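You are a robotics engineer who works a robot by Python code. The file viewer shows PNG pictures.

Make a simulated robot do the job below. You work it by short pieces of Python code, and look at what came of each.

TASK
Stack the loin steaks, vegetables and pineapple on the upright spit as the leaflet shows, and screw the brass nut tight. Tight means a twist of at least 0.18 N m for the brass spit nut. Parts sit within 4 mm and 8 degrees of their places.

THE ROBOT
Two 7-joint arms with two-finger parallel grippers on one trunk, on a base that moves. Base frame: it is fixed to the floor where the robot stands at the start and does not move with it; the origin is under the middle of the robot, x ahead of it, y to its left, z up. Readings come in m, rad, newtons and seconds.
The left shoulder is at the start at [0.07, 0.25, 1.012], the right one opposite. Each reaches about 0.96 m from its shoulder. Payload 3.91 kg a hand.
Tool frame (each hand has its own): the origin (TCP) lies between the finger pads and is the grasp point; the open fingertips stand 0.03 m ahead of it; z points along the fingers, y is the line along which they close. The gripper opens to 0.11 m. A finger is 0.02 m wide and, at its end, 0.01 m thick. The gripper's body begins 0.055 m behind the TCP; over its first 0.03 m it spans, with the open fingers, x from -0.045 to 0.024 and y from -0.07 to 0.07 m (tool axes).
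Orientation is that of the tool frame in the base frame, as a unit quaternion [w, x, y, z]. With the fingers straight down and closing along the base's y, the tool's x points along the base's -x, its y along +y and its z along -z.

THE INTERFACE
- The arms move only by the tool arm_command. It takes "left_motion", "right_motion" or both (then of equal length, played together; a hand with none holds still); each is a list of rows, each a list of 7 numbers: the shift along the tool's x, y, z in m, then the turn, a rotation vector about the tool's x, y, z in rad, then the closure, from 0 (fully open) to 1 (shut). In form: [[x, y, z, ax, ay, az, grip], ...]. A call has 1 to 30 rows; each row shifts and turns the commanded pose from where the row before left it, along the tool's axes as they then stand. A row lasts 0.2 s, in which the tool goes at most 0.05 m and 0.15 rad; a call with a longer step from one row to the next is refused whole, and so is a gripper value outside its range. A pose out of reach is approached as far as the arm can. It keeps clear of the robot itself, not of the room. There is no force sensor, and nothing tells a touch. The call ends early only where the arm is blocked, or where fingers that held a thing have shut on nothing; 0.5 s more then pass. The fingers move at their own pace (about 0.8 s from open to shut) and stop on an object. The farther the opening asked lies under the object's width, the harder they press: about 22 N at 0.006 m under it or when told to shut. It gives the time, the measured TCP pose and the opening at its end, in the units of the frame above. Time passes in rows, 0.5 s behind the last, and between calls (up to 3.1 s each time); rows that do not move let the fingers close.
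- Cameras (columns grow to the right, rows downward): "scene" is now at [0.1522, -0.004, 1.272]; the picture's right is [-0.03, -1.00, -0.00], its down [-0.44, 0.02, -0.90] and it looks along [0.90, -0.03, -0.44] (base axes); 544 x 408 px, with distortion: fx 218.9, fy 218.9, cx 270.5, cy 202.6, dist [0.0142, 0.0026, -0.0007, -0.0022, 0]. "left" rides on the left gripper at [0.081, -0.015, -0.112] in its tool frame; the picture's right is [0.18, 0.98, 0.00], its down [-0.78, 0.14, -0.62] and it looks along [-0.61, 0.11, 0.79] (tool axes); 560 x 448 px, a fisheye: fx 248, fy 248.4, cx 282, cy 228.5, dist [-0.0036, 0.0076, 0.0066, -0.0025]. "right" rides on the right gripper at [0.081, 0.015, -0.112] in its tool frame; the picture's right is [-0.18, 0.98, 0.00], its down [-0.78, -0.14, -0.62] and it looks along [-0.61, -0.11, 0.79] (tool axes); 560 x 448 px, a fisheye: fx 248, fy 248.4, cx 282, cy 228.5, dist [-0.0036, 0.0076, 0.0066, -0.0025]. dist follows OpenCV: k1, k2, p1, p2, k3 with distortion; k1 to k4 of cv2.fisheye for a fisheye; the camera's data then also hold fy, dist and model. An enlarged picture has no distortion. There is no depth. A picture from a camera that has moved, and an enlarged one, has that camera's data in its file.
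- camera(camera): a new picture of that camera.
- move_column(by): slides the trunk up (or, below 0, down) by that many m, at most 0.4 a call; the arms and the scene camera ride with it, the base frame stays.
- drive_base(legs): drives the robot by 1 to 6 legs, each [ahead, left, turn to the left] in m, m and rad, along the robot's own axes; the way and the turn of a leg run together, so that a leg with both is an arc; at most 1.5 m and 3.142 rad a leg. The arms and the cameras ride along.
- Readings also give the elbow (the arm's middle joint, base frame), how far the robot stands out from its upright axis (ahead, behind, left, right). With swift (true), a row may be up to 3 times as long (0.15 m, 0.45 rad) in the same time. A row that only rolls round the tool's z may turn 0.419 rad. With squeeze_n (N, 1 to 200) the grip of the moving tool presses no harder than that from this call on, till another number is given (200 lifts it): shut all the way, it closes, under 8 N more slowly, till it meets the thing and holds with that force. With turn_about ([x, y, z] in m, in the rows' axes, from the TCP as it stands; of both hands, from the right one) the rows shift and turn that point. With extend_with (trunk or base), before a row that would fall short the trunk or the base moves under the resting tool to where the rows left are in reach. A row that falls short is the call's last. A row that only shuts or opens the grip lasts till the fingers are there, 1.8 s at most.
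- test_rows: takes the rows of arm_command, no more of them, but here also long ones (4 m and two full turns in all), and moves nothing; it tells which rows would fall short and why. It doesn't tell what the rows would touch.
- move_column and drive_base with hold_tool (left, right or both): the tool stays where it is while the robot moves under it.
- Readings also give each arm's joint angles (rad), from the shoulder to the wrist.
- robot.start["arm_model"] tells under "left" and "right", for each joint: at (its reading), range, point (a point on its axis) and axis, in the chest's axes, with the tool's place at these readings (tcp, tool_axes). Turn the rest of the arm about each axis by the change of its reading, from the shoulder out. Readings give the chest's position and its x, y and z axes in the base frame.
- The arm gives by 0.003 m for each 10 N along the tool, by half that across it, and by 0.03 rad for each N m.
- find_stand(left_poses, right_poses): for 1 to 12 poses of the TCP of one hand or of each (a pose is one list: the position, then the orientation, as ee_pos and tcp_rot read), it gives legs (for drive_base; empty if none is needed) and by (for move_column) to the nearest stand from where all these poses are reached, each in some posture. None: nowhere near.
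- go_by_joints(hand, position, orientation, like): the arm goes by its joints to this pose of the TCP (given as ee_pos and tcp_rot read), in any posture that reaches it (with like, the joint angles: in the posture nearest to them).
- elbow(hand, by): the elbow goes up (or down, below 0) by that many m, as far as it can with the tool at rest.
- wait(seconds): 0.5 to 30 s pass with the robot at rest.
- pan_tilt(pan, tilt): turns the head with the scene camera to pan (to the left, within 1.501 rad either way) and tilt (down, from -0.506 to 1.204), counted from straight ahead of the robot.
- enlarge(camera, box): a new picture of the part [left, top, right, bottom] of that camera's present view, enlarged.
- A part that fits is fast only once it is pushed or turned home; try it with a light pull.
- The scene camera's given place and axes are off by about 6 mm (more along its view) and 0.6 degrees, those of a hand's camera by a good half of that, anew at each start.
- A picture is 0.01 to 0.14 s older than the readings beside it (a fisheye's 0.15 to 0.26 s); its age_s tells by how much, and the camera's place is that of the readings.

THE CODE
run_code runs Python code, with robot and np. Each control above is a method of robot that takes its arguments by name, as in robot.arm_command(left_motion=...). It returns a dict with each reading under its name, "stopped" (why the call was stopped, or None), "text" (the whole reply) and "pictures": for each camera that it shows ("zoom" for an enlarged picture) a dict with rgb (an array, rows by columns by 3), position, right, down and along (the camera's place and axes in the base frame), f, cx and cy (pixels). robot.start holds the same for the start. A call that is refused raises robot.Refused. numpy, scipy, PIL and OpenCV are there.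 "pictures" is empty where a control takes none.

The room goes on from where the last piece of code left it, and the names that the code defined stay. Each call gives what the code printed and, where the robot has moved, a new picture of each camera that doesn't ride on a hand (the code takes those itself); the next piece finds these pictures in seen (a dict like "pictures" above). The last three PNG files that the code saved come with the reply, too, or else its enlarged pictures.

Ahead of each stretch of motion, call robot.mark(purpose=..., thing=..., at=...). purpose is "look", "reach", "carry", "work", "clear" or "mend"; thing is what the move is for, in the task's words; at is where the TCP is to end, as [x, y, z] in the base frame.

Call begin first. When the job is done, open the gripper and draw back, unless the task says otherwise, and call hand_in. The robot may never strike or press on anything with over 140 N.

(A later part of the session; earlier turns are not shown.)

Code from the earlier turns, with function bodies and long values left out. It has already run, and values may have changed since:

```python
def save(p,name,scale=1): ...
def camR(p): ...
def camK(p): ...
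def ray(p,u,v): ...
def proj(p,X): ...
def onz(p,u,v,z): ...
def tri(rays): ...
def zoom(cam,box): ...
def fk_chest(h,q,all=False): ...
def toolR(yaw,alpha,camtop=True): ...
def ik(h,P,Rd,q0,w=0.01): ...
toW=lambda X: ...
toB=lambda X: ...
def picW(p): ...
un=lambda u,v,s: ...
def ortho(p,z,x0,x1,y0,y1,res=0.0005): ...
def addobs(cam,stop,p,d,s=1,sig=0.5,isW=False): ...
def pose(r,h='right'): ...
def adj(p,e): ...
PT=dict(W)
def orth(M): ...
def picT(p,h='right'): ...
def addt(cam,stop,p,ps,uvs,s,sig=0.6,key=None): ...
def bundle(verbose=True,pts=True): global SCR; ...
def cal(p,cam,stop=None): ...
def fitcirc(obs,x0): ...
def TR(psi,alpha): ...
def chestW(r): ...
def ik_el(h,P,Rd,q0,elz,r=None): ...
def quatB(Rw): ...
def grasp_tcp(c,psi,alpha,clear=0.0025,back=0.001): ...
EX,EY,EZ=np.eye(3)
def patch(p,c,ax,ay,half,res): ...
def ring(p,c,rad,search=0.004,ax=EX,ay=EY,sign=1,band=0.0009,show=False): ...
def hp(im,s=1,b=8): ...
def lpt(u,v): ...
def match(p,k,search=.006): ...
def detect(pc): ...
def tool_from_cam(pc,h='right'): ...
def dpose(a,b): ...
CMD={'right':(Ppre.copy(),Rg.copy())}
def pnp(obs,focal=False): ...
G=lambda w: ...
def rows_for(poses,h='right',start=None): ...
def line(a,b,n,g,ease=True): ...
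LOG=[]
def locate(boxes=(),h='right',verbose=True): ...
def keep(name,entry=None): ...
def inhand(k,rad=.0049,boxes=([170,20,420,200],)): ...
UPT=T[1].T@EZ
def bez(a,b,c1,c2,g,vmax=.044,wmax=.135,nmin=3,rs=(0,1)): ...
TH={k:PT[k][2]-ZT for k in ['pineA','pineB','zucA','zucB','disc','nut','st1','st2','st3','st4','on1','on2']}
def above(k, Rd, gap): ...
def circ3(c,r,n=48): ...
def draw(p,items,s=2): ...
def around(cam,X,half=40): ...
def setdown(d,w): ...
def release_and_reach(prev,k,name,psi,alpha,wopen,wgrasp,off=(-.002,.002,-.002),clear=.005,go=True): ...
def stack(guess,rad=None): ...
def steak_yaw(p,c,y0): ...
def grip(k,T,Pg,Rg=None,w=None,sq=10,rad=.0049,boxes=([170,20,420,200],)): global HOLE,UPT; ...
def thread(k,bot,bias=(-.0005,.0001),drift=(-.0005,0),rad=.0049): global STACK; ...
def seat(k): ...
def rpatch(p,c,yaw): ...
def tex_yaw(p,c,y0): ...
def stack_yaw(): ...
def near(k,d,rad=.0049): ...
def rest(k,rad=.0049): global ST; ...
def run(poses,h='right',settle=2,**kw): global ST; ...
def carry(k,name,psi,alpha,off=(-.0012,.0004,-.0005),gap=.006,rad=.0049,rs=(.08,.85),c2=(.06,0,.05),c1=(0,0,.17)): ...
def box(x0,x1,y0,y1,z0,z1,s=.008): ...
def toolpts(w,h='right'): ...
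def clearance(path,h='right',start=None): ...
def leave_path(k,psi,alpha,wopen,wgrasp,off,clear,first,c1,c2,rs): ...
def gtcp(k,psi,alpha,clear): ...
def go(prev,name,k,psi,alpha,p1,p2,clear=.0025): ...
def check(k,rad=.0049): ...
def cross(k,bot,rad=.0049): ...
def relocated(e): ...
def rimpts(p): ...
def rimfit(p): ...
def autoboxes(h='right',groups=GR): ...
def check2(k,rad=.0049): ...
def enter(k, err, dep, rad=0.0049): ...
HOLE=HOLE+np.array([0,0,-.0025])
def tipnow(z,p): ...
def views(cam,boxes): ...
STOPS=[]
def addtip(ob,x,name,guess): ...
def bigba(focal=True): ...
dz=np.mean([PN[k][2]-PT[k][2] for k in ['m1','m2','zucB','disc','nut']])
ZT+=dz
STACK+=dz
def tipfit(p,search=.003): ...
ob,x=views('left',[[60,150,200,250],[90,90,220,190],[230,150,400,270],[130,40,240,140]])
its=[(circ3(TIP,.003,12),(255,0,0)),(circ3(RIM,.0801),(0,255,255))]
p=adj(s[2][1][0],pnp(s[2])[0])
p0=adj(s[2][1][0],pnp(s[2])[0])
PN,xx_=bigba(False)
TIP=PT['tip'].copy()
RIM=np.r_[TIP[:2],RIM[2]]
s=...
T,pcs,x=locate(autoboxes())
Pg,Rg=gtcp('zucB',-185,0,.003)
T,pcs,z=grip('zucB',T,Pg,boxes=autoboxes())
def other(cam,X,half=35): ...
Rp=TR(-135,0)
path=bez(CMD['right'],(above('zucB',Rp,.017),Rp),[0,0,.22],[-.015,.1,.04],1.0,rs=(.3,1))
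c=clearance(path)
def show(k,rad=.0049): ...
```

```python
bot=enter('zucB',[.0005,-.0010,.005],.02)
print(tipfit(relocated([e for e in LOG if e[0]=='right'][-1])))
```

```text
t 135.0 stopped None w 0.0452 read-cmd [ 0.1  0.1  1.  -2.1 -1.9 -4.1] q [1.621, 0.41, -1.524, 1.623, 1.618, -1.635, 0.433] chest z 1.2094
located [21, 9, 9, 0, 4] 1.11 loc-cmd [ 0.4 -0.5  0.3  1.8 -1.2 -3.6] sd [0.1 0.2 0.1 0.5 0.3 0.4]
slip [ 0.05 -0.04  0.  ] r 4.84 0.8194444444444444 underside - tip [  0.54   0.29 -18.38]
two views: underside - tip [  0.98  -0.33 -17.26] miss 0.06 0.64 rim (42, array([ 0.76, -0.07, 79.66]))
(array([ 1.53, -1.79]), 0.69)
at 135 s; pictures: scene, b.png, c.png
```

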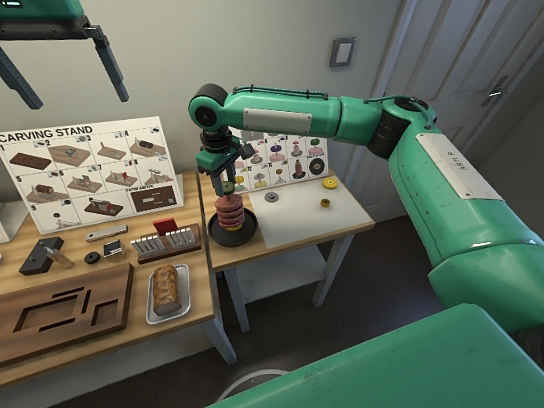

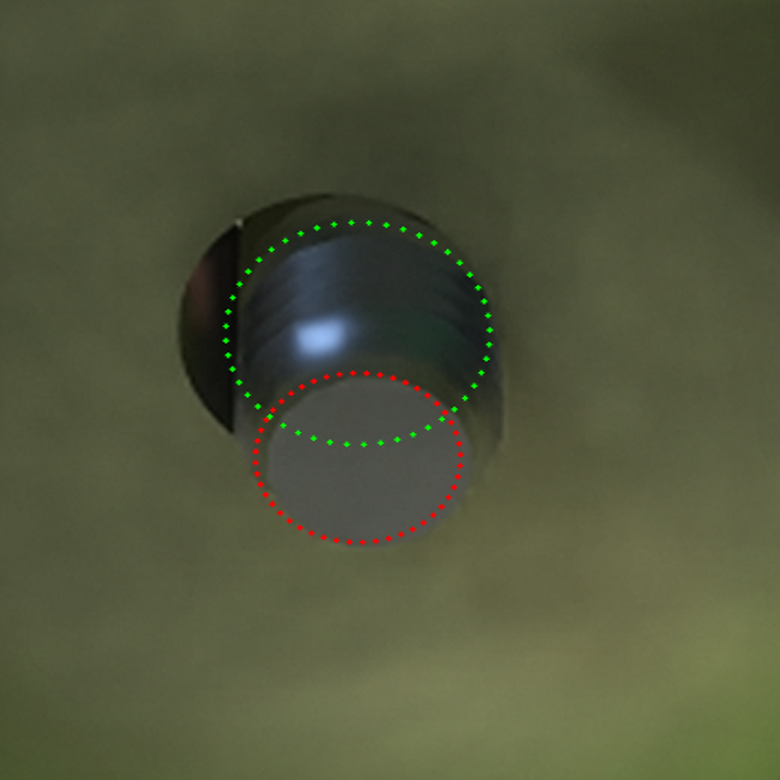

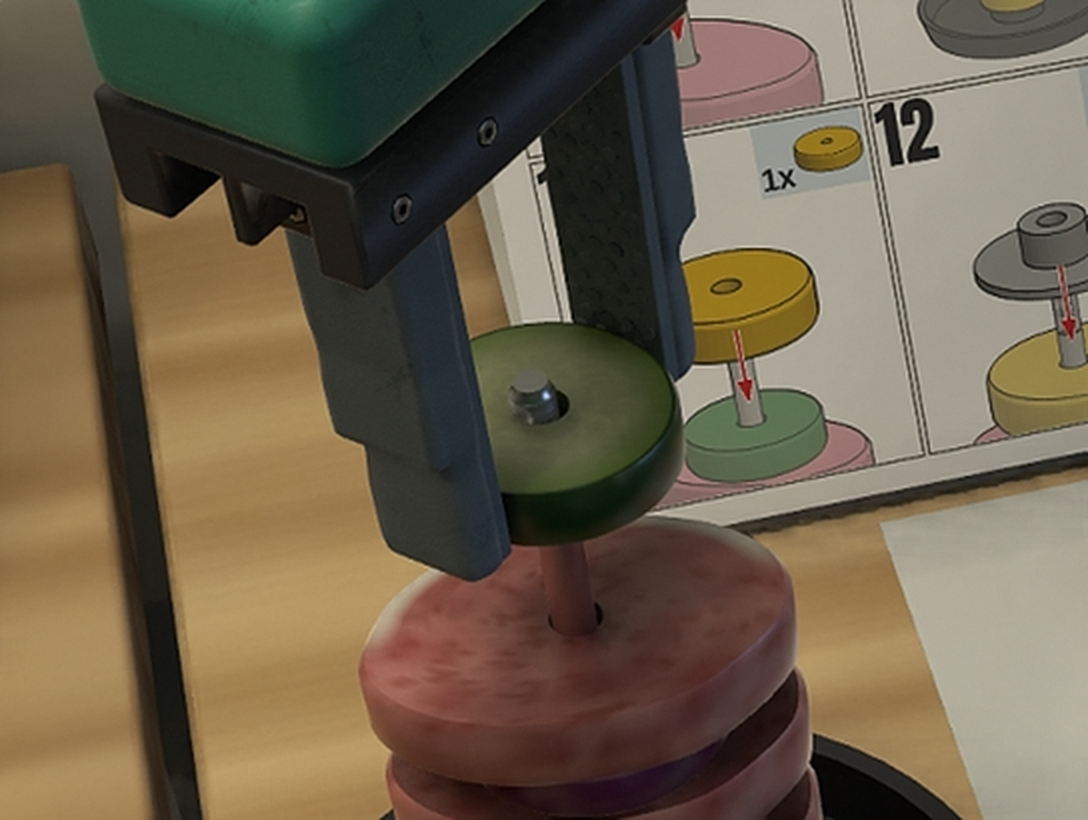

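```python
LOWB=None
def seat(k):
    T,pcs,x=locate(autoboxes())
    u=T[0]+T[1]@(HOLE-UPT*TH[k])-np.r_[TIP[:2],STACK-TH[k]]; print('underside - seat',(u*1000).round(1)); return u
P_,R_=CMD['right']; run(line(CMD['right'],(P_+np.array([-.0008,-.0004,-.038]),R_),4,1.0)); STACK+=TH['zucB']; u=seat('zucB')
assert abs(u[2])<.002
p1,p2=leave_path('pineB',-165,0,.075,.078,(.001,0,-.0005),.0045,[.008,-.008,.04],[.07,-.05,.09],[0,-.01,.13],(.2,.9))
c=clearance(p2[1:],start=p2[0][:2]);print(len(p2),c);t=robot.test_rows(right_motion=rows_for(p1+p2))['text'];print(t)
assert 'every row' in t and min(v[0] for v in c.values())>.005
T,pcs,Pg,Rg=go('second courgette slice','second pineapple slice','pineB',-165,0,p1,p2,clear=.003)
save(stack(STACK,.023),'b.png')
```

```text
t 136.3 stopped None w 0.0452 read-cmd [-0.4  1.3 -0.1 -2.1 -1.9 -4.1] q [1.578, 0.41, -1.566, 1.632, 1.573, -1.578, 0.436] chest z 1.2096
located [15, 7, 5, 0, 7] 1.22 loc-cmd [ 0.3 -0.2 -0.8  0.1 -1.1 -1.5] sd [0.3 0.6 0.4 1.5 1.3 1. ]
underside - seat [-0.5  0.2 -0.2]
18 {'rod': (0.033, 0), 'stack': (0.0152, 0), 'tray': (0.1384, 0), 'leaflet': (0.0286, 16), 'rack': (0.0724, 0)}
every row is in reach
t 136.9 stopped None w 0.0754 read-cmd [-1.   1.3  0.1 -4.1 -1.9 -4.1] q [1.578, 0.408, -1.566, 1.628, 1.574, -1.578, 0.436] chest z 1.2097
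t 142.1 stopped None w 0.0784 read-cmd [-1.8 -0.5 -0.8  1.1  3.8  1.8] q [1.386, 0.867, -1.595, 1.159, 1.529, -1.367, 0.031] chest z 1.2106
located [8, 9, 7, 2] 7.12 loc-cmd [-1.2  0.3 -0.9  0.1  4.   3.4] sd [0.1 0.1 0.1 0.4 0.3 0.3]
tool-goal [-2.2  0.3  1.1  0.1  4.   3.4]
stack top by hole 1.0024 expected 1.0022 side 0.0 0.7916666666666666
at 142 s; pictures: scene, a.png, b.png
```

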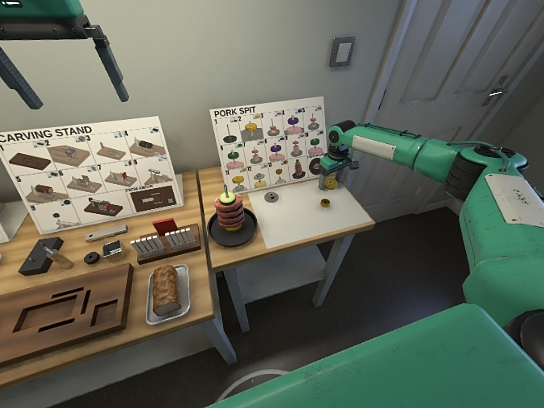

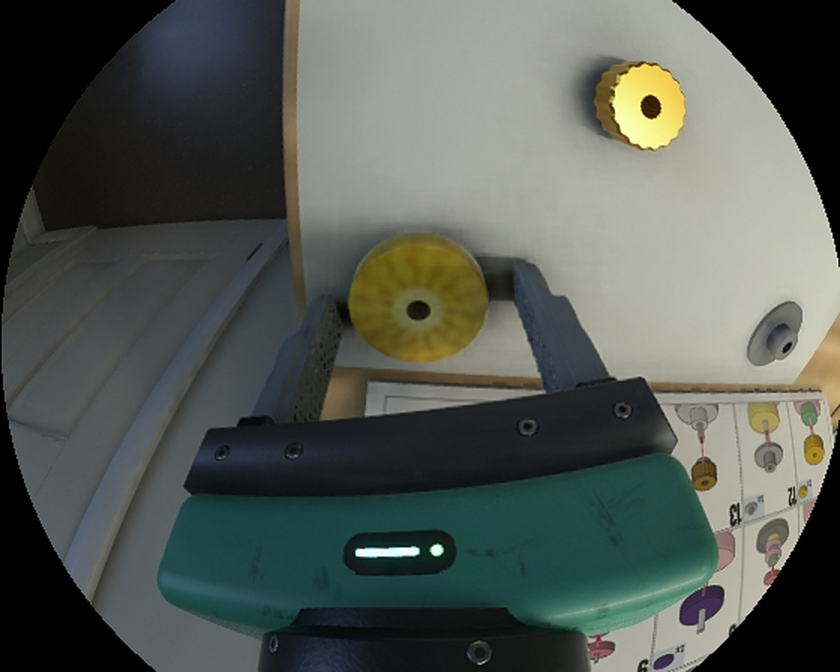

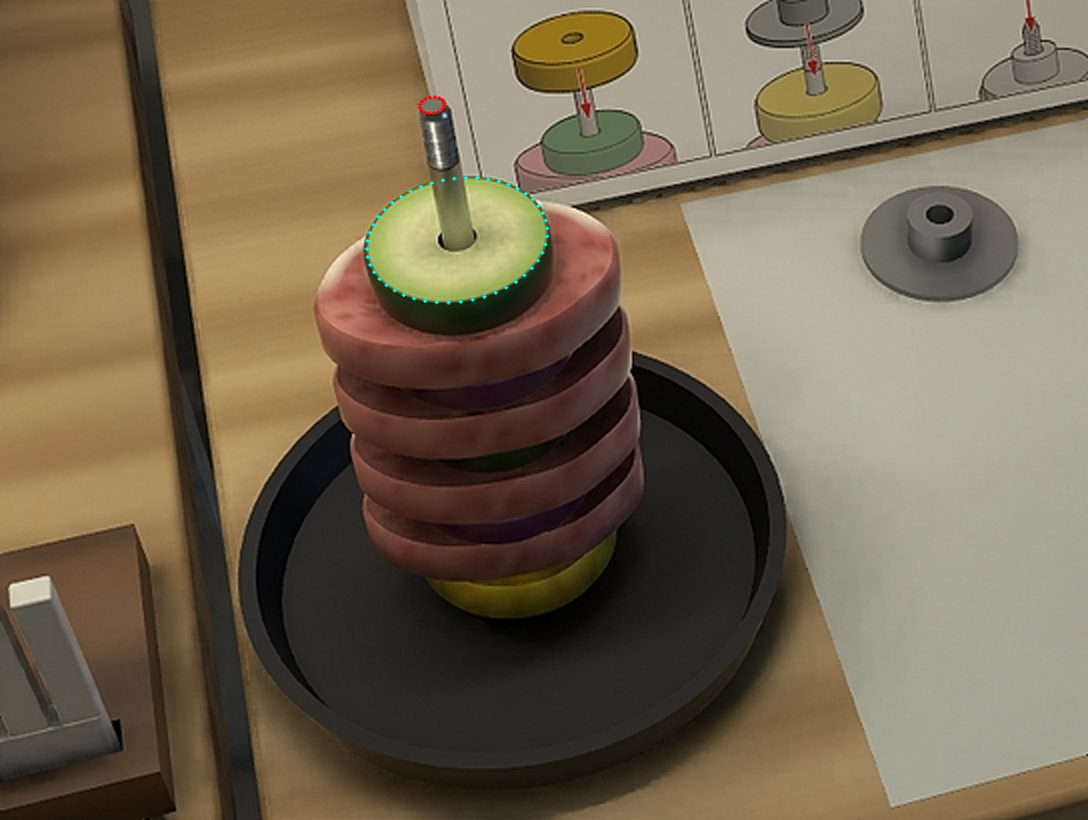

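```python
pnp0=pnp
def pnp(obs,focal=False):
    x,e,sd=pnp0(obs)
    ob=[(p,{k:v for k,v in d.items() if np.linalg.norm(proj(adj(p,x),PT[k])[0]-v)<1.5},sg) for p,d,sg in obs]
    return pnp0(ob) if sum(len(o[1]) for o in ob)>=5 else (x,e,sd)
T,pcs,x=locate(autoboxes())
zn=adj(cal(around('right',PT['nut'],45),'right'),x)
T,pcs,z=grip('pineB',T,Pg+np.array([-.0008,0,0]),boxes=autoboxes())
carry('pineB','second pineapple slice',-135,0,off=(.0004,-.0004,-.0006))
bot,bot2=show('pineB')
```

```text
located [8, 9, 7, 2] 1.1 loc-cmd [-1.4  0.2 -0.9  0.8  4.1  2.4] sd [0.1 0.1 0.1 0.4 0.3 0.3]
t 144.1 stopped None w 0.0553 read-cmd [-0.7 -0.3 -0.7 -3.8  1.1  1.8] q [1.384, 0.866, -1.593, 1.152, 1.525, -1.37, 0.026] chest z 1.2106
located [7, 9, 6, 1] 1.14 loc-cmd [-2.   0.3 -0.6 -1.2  0.2  3.1] sd [0.1 0.2 0.1 0.5 0.2 0.5]
moved [-1.0948 -0.0535  0.    ] r 0.004855928589714261 1.0 hole in tool [ 0.0002 -0.0002  0.0183]
t 148.9 stopped None w 0.0549 read-cmd [-1.   0.9 -0.9 -2.   0.1 -2.7] q [1.655, 0.403, -1.504, 1.613, 1.651, -1.663, 0.431] chest z 1.2095
located [21, 8, 10, 1, 4] 1.24 loc-cmd [-2.1  0.2 -1.4 -1.9  2.9 -1.8] sd [0.1 0.2 0.1 0.5 0.3 0.4]
slip [-0.11  0.09  0.  ] r 4.8 0.9583333333333334 underside - tip [-2.74  0.66  5.25]
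located [21, 8, 10, 1, 4] 1.23 loc-cmd [-2.1  0.2 -1.4 -2.   2.9 -1.7] sd [0.1 0.2 0.1 0.5 0.3 0.4]
slip [-0.11  0.09  0.  ] r 4.8 0.9583333333333334 underside - tip [-2.74  0.66  5.25]
two views: underside - tip [-1.37 -0.78  6.76] miss 1.72 1.0 rim (34, array([ 0.8 , -0.04, 79.73]))
at 149 s; pictures: scene, a.png, b.png, c.png
```

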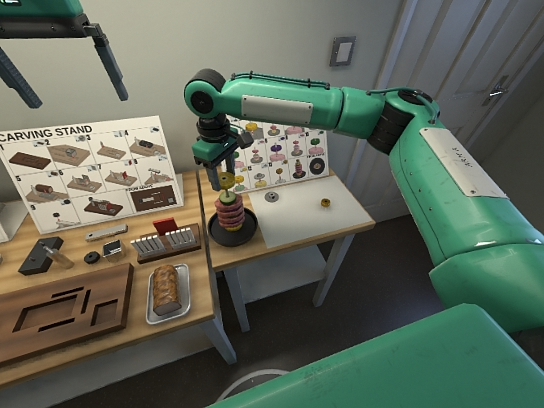

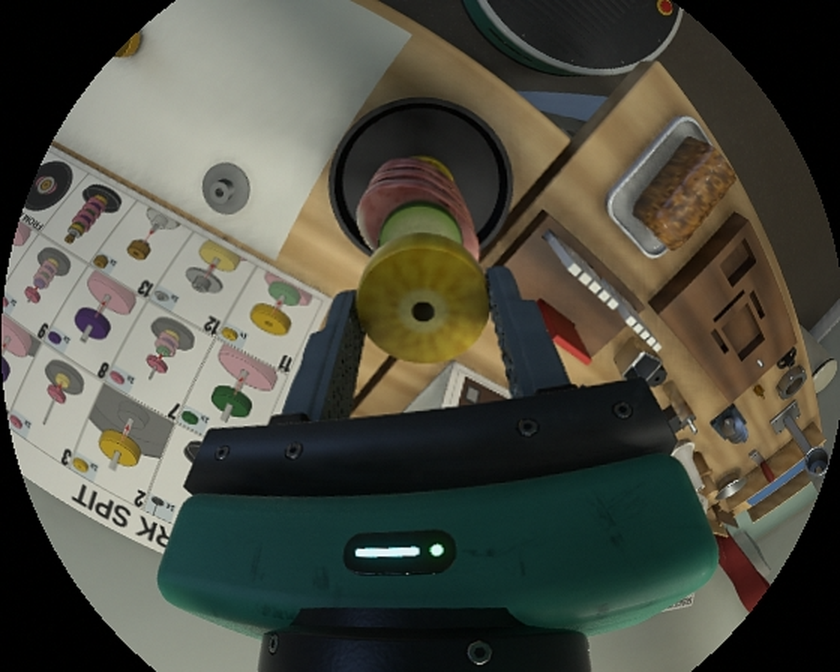

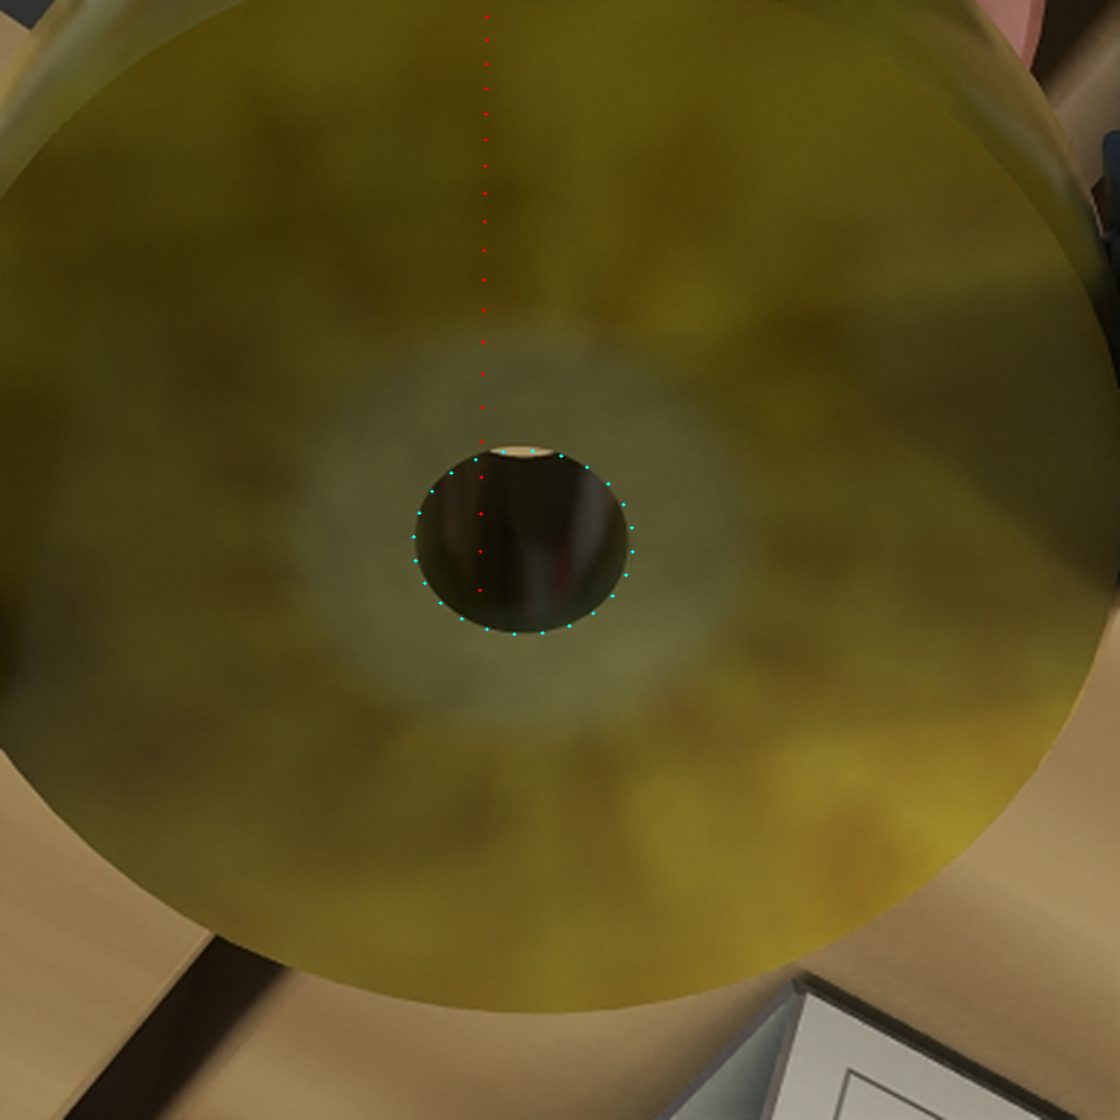

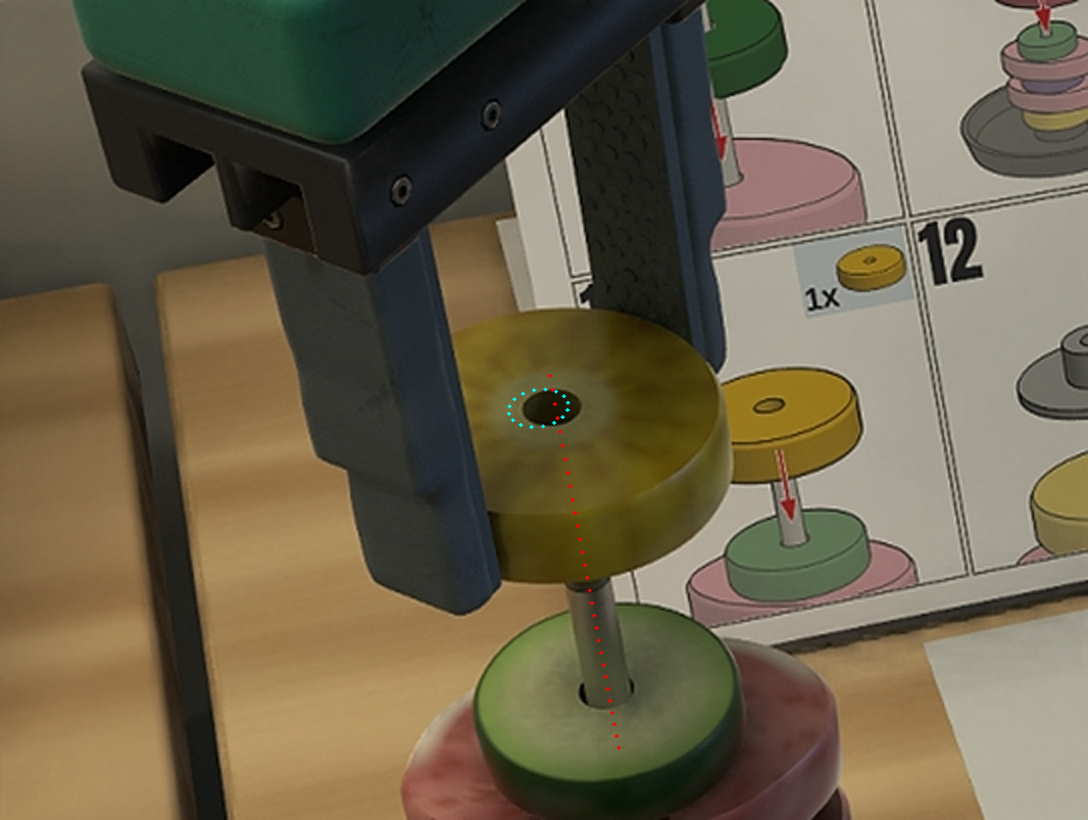

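```python
ST=robot.wait(seconds=.5)
bot,bot2=show('pineB')
```

```text
located [20, 8, 10, 1, 4] 1.24 loc-cmd [-0.7 -0.1 -1.5 -1.9  2.8 -1.7] sd [0.1 0.2 0.1 0.5 0.3 0.4]
slip [-0.11  0.08  0.  ] r 4.81 0.9583333333333334 underside - tip [-1.35  0.36  5.13]
two views: underside - tip [-0.94 -0.11  5.69] miss 0.45 1.0 rim (38, array([ 0.7 , -0.02, 79.76]))
at 149 s; pictures: scene, a.png, b.png, c.png
```

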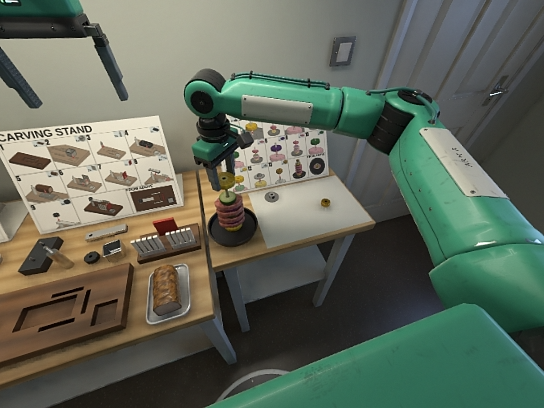

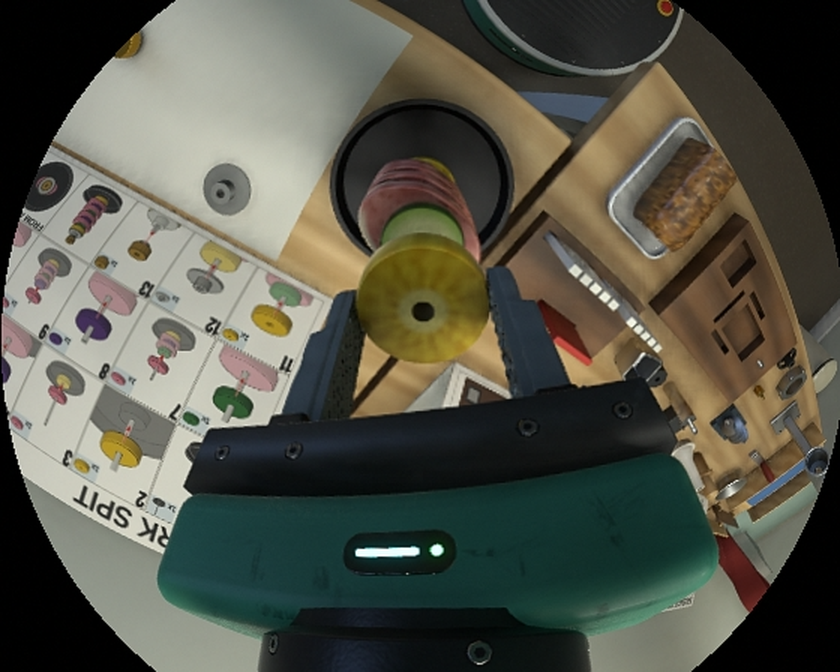

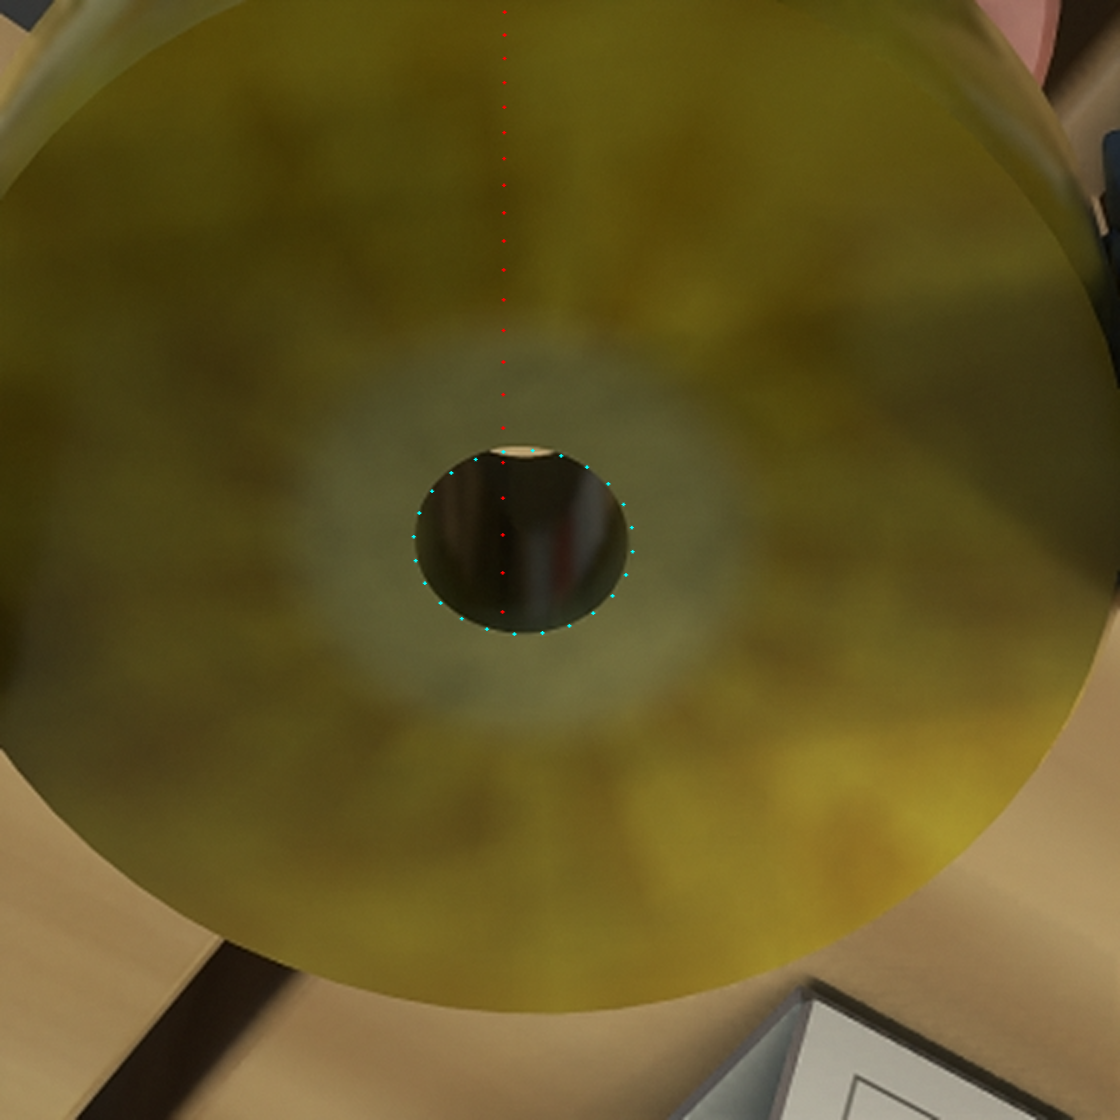

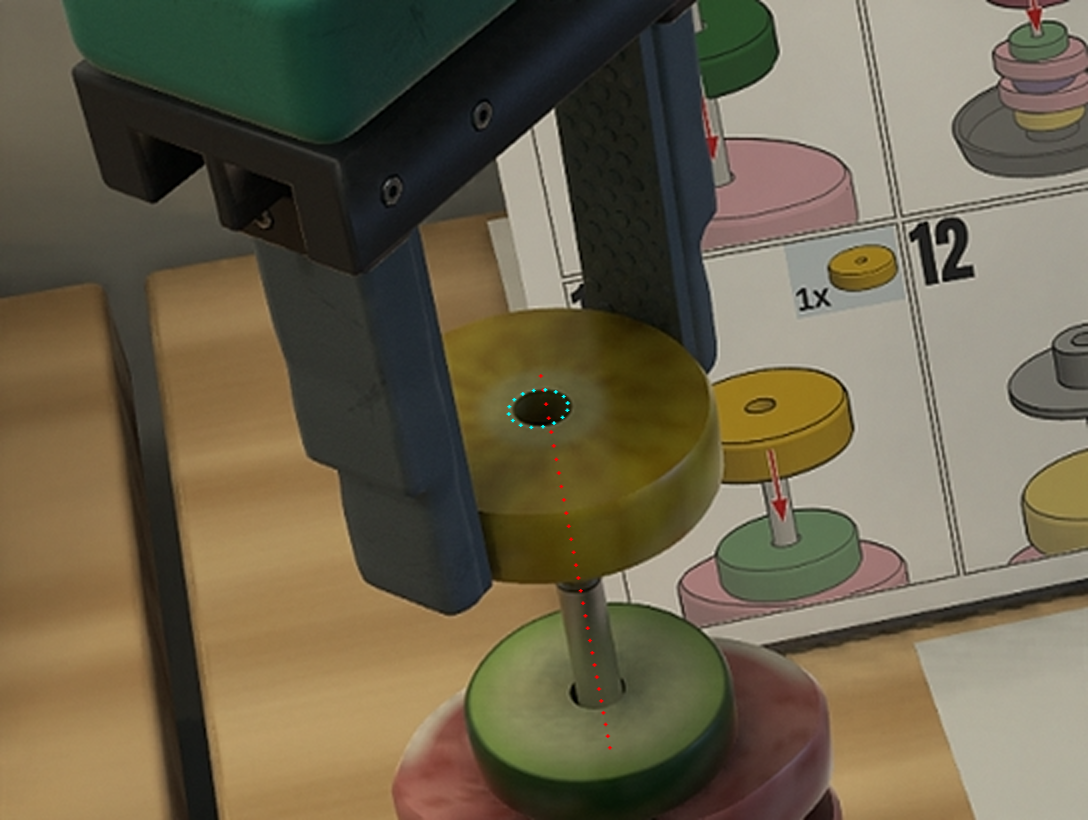

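```python
bot=enter('pineB',[-.0003,.0001,.0055],.022)
```

```text
t 151.0 stopped None w 0.0549 read-cmd [-0.2  0.8 -1.  -2.   0.1 -2.7] q [1.616, 0.41, -1.531, 1.627, 1.614, -1.623, 0.433] chest z 1.2119
located [20, 7, 7, 0, 4] 1.1 loc-cmd [ 0.  -1.1 -3.1 -0.8  2.6 -1.7] sd [0.1 0.2 0.1 0.5 0.4 0.4]
slip [ 0.07 -0.09  0.  ] r 4.77 0.7638888888888888 underside - tip [ -0.11  -0.88 -24.04]
two views: underside - tip [  0.4   -1.76 -21.98] miss 0.6 0.68 rim (39, array([ 0.55, -0.15, 79.76]))
at 151 s; pictures: scene, b.png, c.png
```

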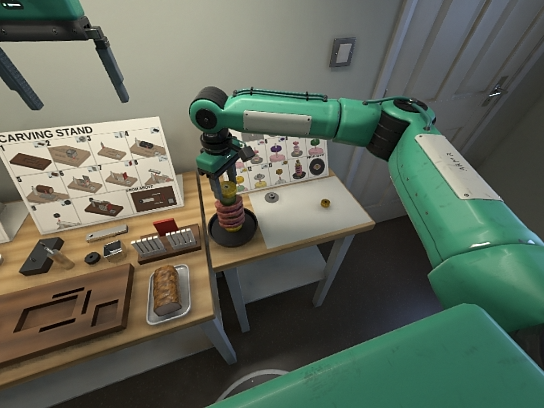

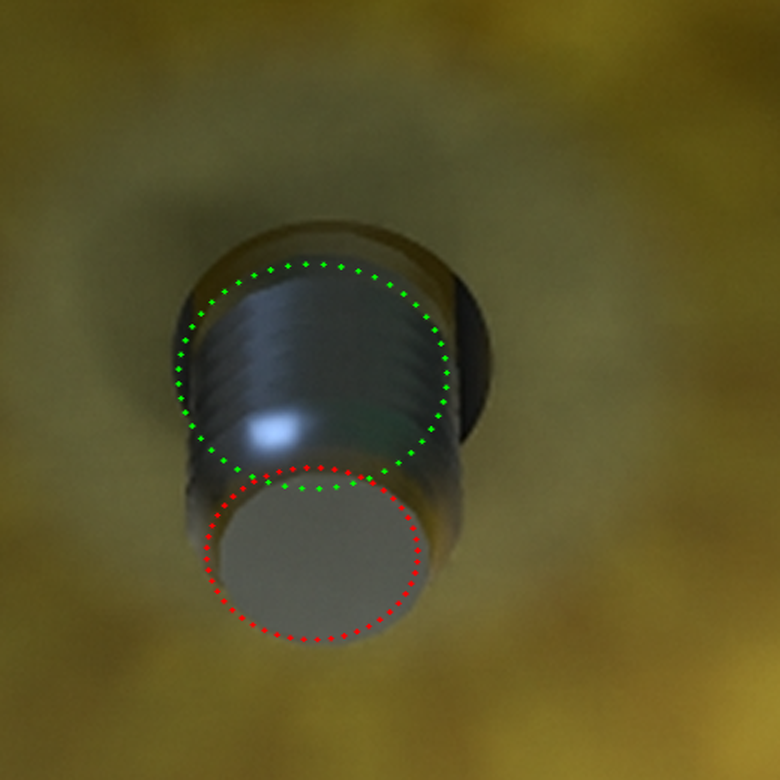

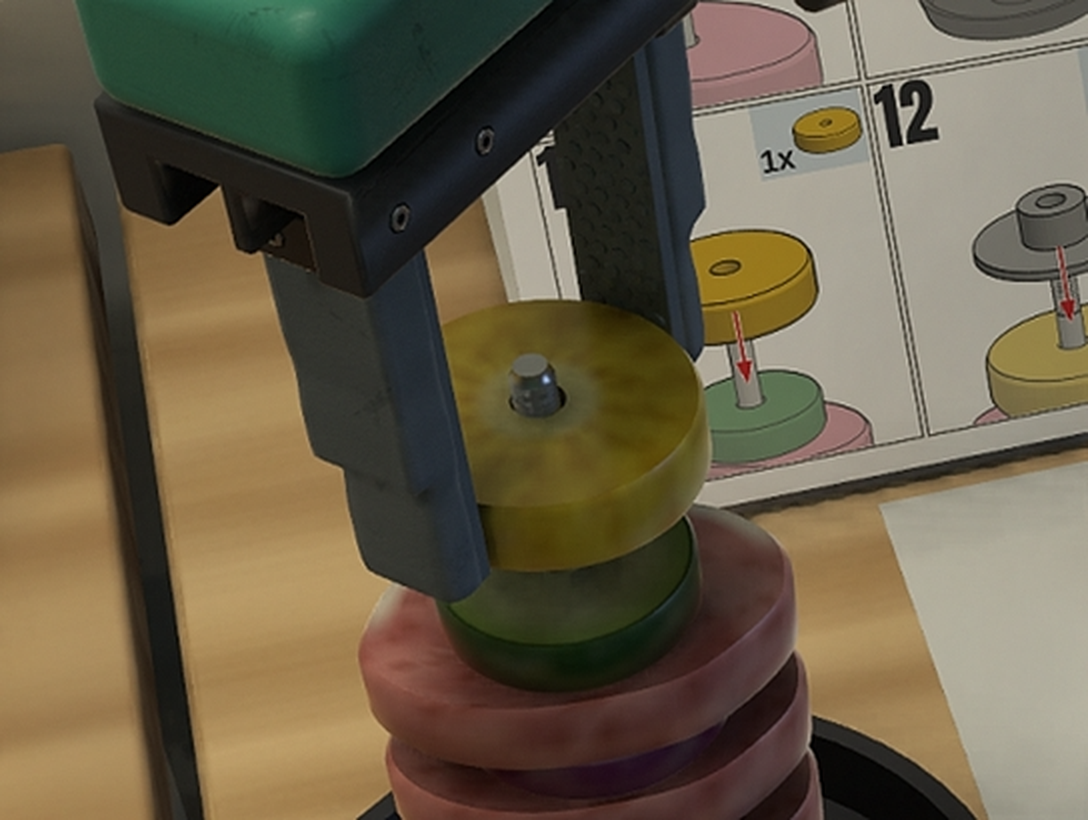

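```python
P_,R_=CMD['right']; run(line(CMD['right'],(P_+np.array([0,.0003,-.0233]),R_),3,1.0)); STACK+=TH['pineB']; u=seat('pineB')
assert abs(u[2])<.0025
p1,p2=leave_path('disc',-160,0,.082,.046,(0,0,-.0005),.0075,[.005,-.005,.042],[.04,-.01,.06],[0,0,.15],(.1,.8))
p2=[(P,R_,g if i>=3 else G(.082)) for i,(P,R_,g) in enumerate(p2)]
c=clearance(p2[1:],start=p2[0][:2]);print(len(p2),c);t=robot.test_rows(right_motion=rows_for(p1+p2))['text'];print(t)
assert 'every row' in t and min(v[0] for v in c.values())>.005
T,pcs,Pg,Rg=go('second pineapple slice','pressure plate','disc',-160,0,p1,p2,clear=.0055)
save(stack(STACK,.028),'b.png'); save(around('scene',PT['disc']+EZ*.02,25),'c.png',1.5)
```

```text
t 152.0 stopped None w 0.0549 read-cmd [-0.8 -0.1 -0.6 -2.   0.1 -2.7] q [1.583, 0.408, -1.546, 1.628, 1.583, -1.597, 0.433] chest z 1.2119
located [15, 7, 6, 0, 8] 1.1 loc-cmd [-0.5 -0.8 -1.2 -0.4  2.9 -0.5] sd [0.2 0.3 0.2 0.5 0.6 0.6]
underside - seat [-0.7 -0.2  0.1]
12 {'rod': (0.0154, 2), 'stack': (0.0142, 0), 'tray': (0.0633, 7), 'leaflet': (0.0316, 10), 'rack': (0.069, 0)}
every row is in reach
t 152.6 stopped None w 0.0816 read-cmd [-0.5  0.7 -2.4 -2.   0.1 -2.7] q [1.583, 0.41, -1.546, 1.628, 1.581, -1.597, 0.433] chest z 1.2119
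t 155.5 stopped None w 0.0456 read-cmd [ 0.3 -1.  -3.6  2.4 -6.8  0. ] q [1.405, 0.569, -1.625, 1.314, 1.463, -1.396, 0.41] chest z 1.2104
located [7, 0, 15, 8, 1] 0.71 loc-cmd [-0.1  0.1 -2.9  2.7 -4.6 -2.3] sd [0.1 0.1 0.1 0.4 0.2 0.2]
tool-goal [-0.1  0.1 -0.4  2.7 -4.6 -2.3]
stack top by hole 1.017 expected 1.0172 side 0.4 0.7638888888888888
at 156 s; pictures: scene, a.png, b.png, c.png
```

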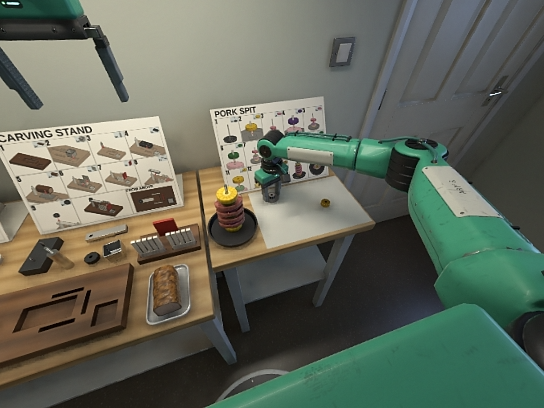

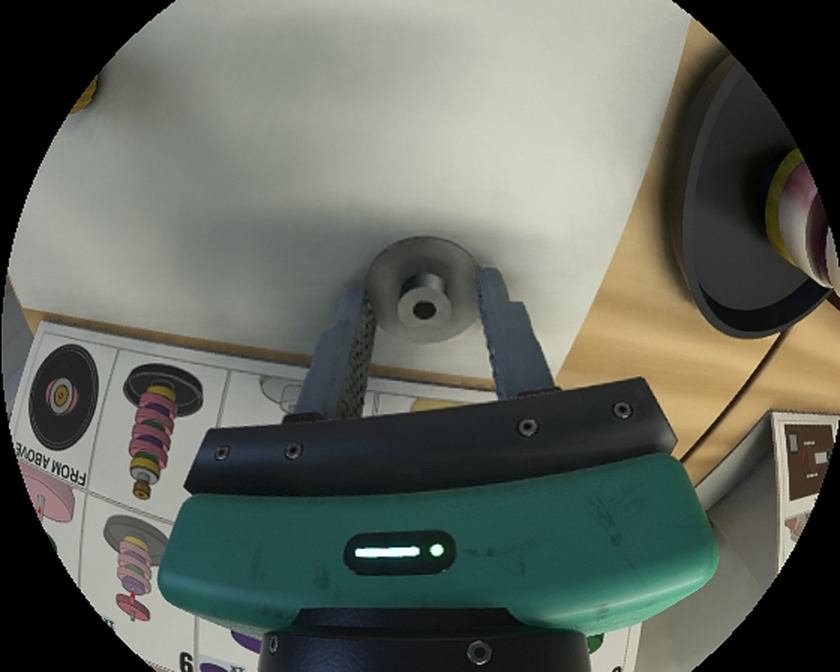

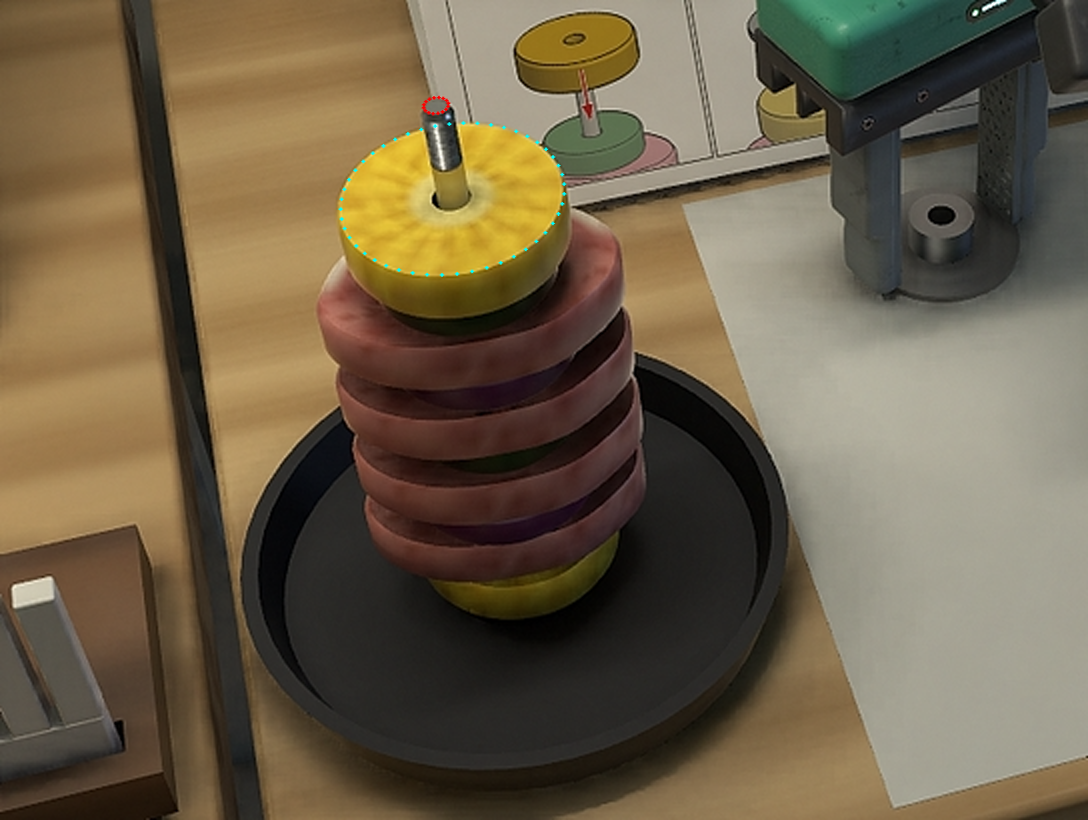

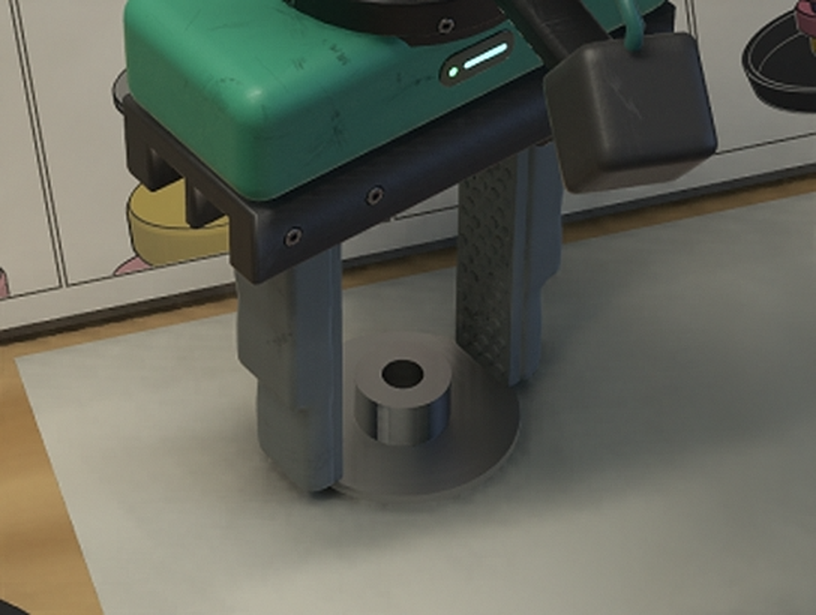

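```python
T,pcs,z=grip('disc',T,Pg,boxes=autoboxes(),rad=.0046,sq=15)
carry('disc','pressure plate',-162,0,off=(-.0002,-.0004,-.001),rad=.0046,c1=(0,0,.2),c2=(.07,.04,.05))
ST=robot.wait(seconds=.5)
bot,bot2=show('disc',.0046)
```

```text
t 156.9 stopped None w 0.021 read-cmd [ 1.1  0.4 -2.1 -2.9 -3.4 -1.6] q [1.405, 0.567, -1.623, 1.311, 1.466, -1.4, 0.405] chest z 1.2104
located [6, 0, 14, 8, 0] 0.64 loc-cmd [-0.4  0.2 -2.2  1.1 -3.3 -1.3] sd [0.1 0.1 0.1 0.4 0.2 0.2]
moved [-0.0795  0.3221  0.    ] r 0.004747189831720532 1.0 hole in tool [-0.0002 -0.0002  0.0212]
t 160.0 stopped None w 0.021 read-cmd [-3.3  0.3 -0.8 -2.5 -1.4 -1.1] q [1.669, 0.401, -1.518, 1.611, 1.663, -1.656, 0.902] chest z 1.2105
located [9, 4, 11, 2, 2] 1.34 loc-cmd [-2.4  0.2 -1.6 -1.6 -0.7 -2.5] sd [0.1 0.3 0.1 0.6 0.2 0.3]
slip [0.01 0.04 0.  ] r 4.74 0.9583333333333334 underside - tip [-2.25  0.58  5.4 ]
located [9, 4, 11, 2, 2] 1.27 loc-cmd [-2.5  0.1 -1.5 -1.5 -1.2 -2.2] sd [0.1 0.3 0.1 0.6 0.2 0.3]
slip [0.01 0.03 0.  ] r 4.74 0.9583333333333334 underside - tip [-2.3   0.48  5.54]
two views: underside - tip [-2.1   0.54  5.32] miss 0.45 1.0 rim (45, array([ 0.48, -0.1 , 79.83]))
at 161 s; pictures: scene, a.png, b.png, c.png
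```

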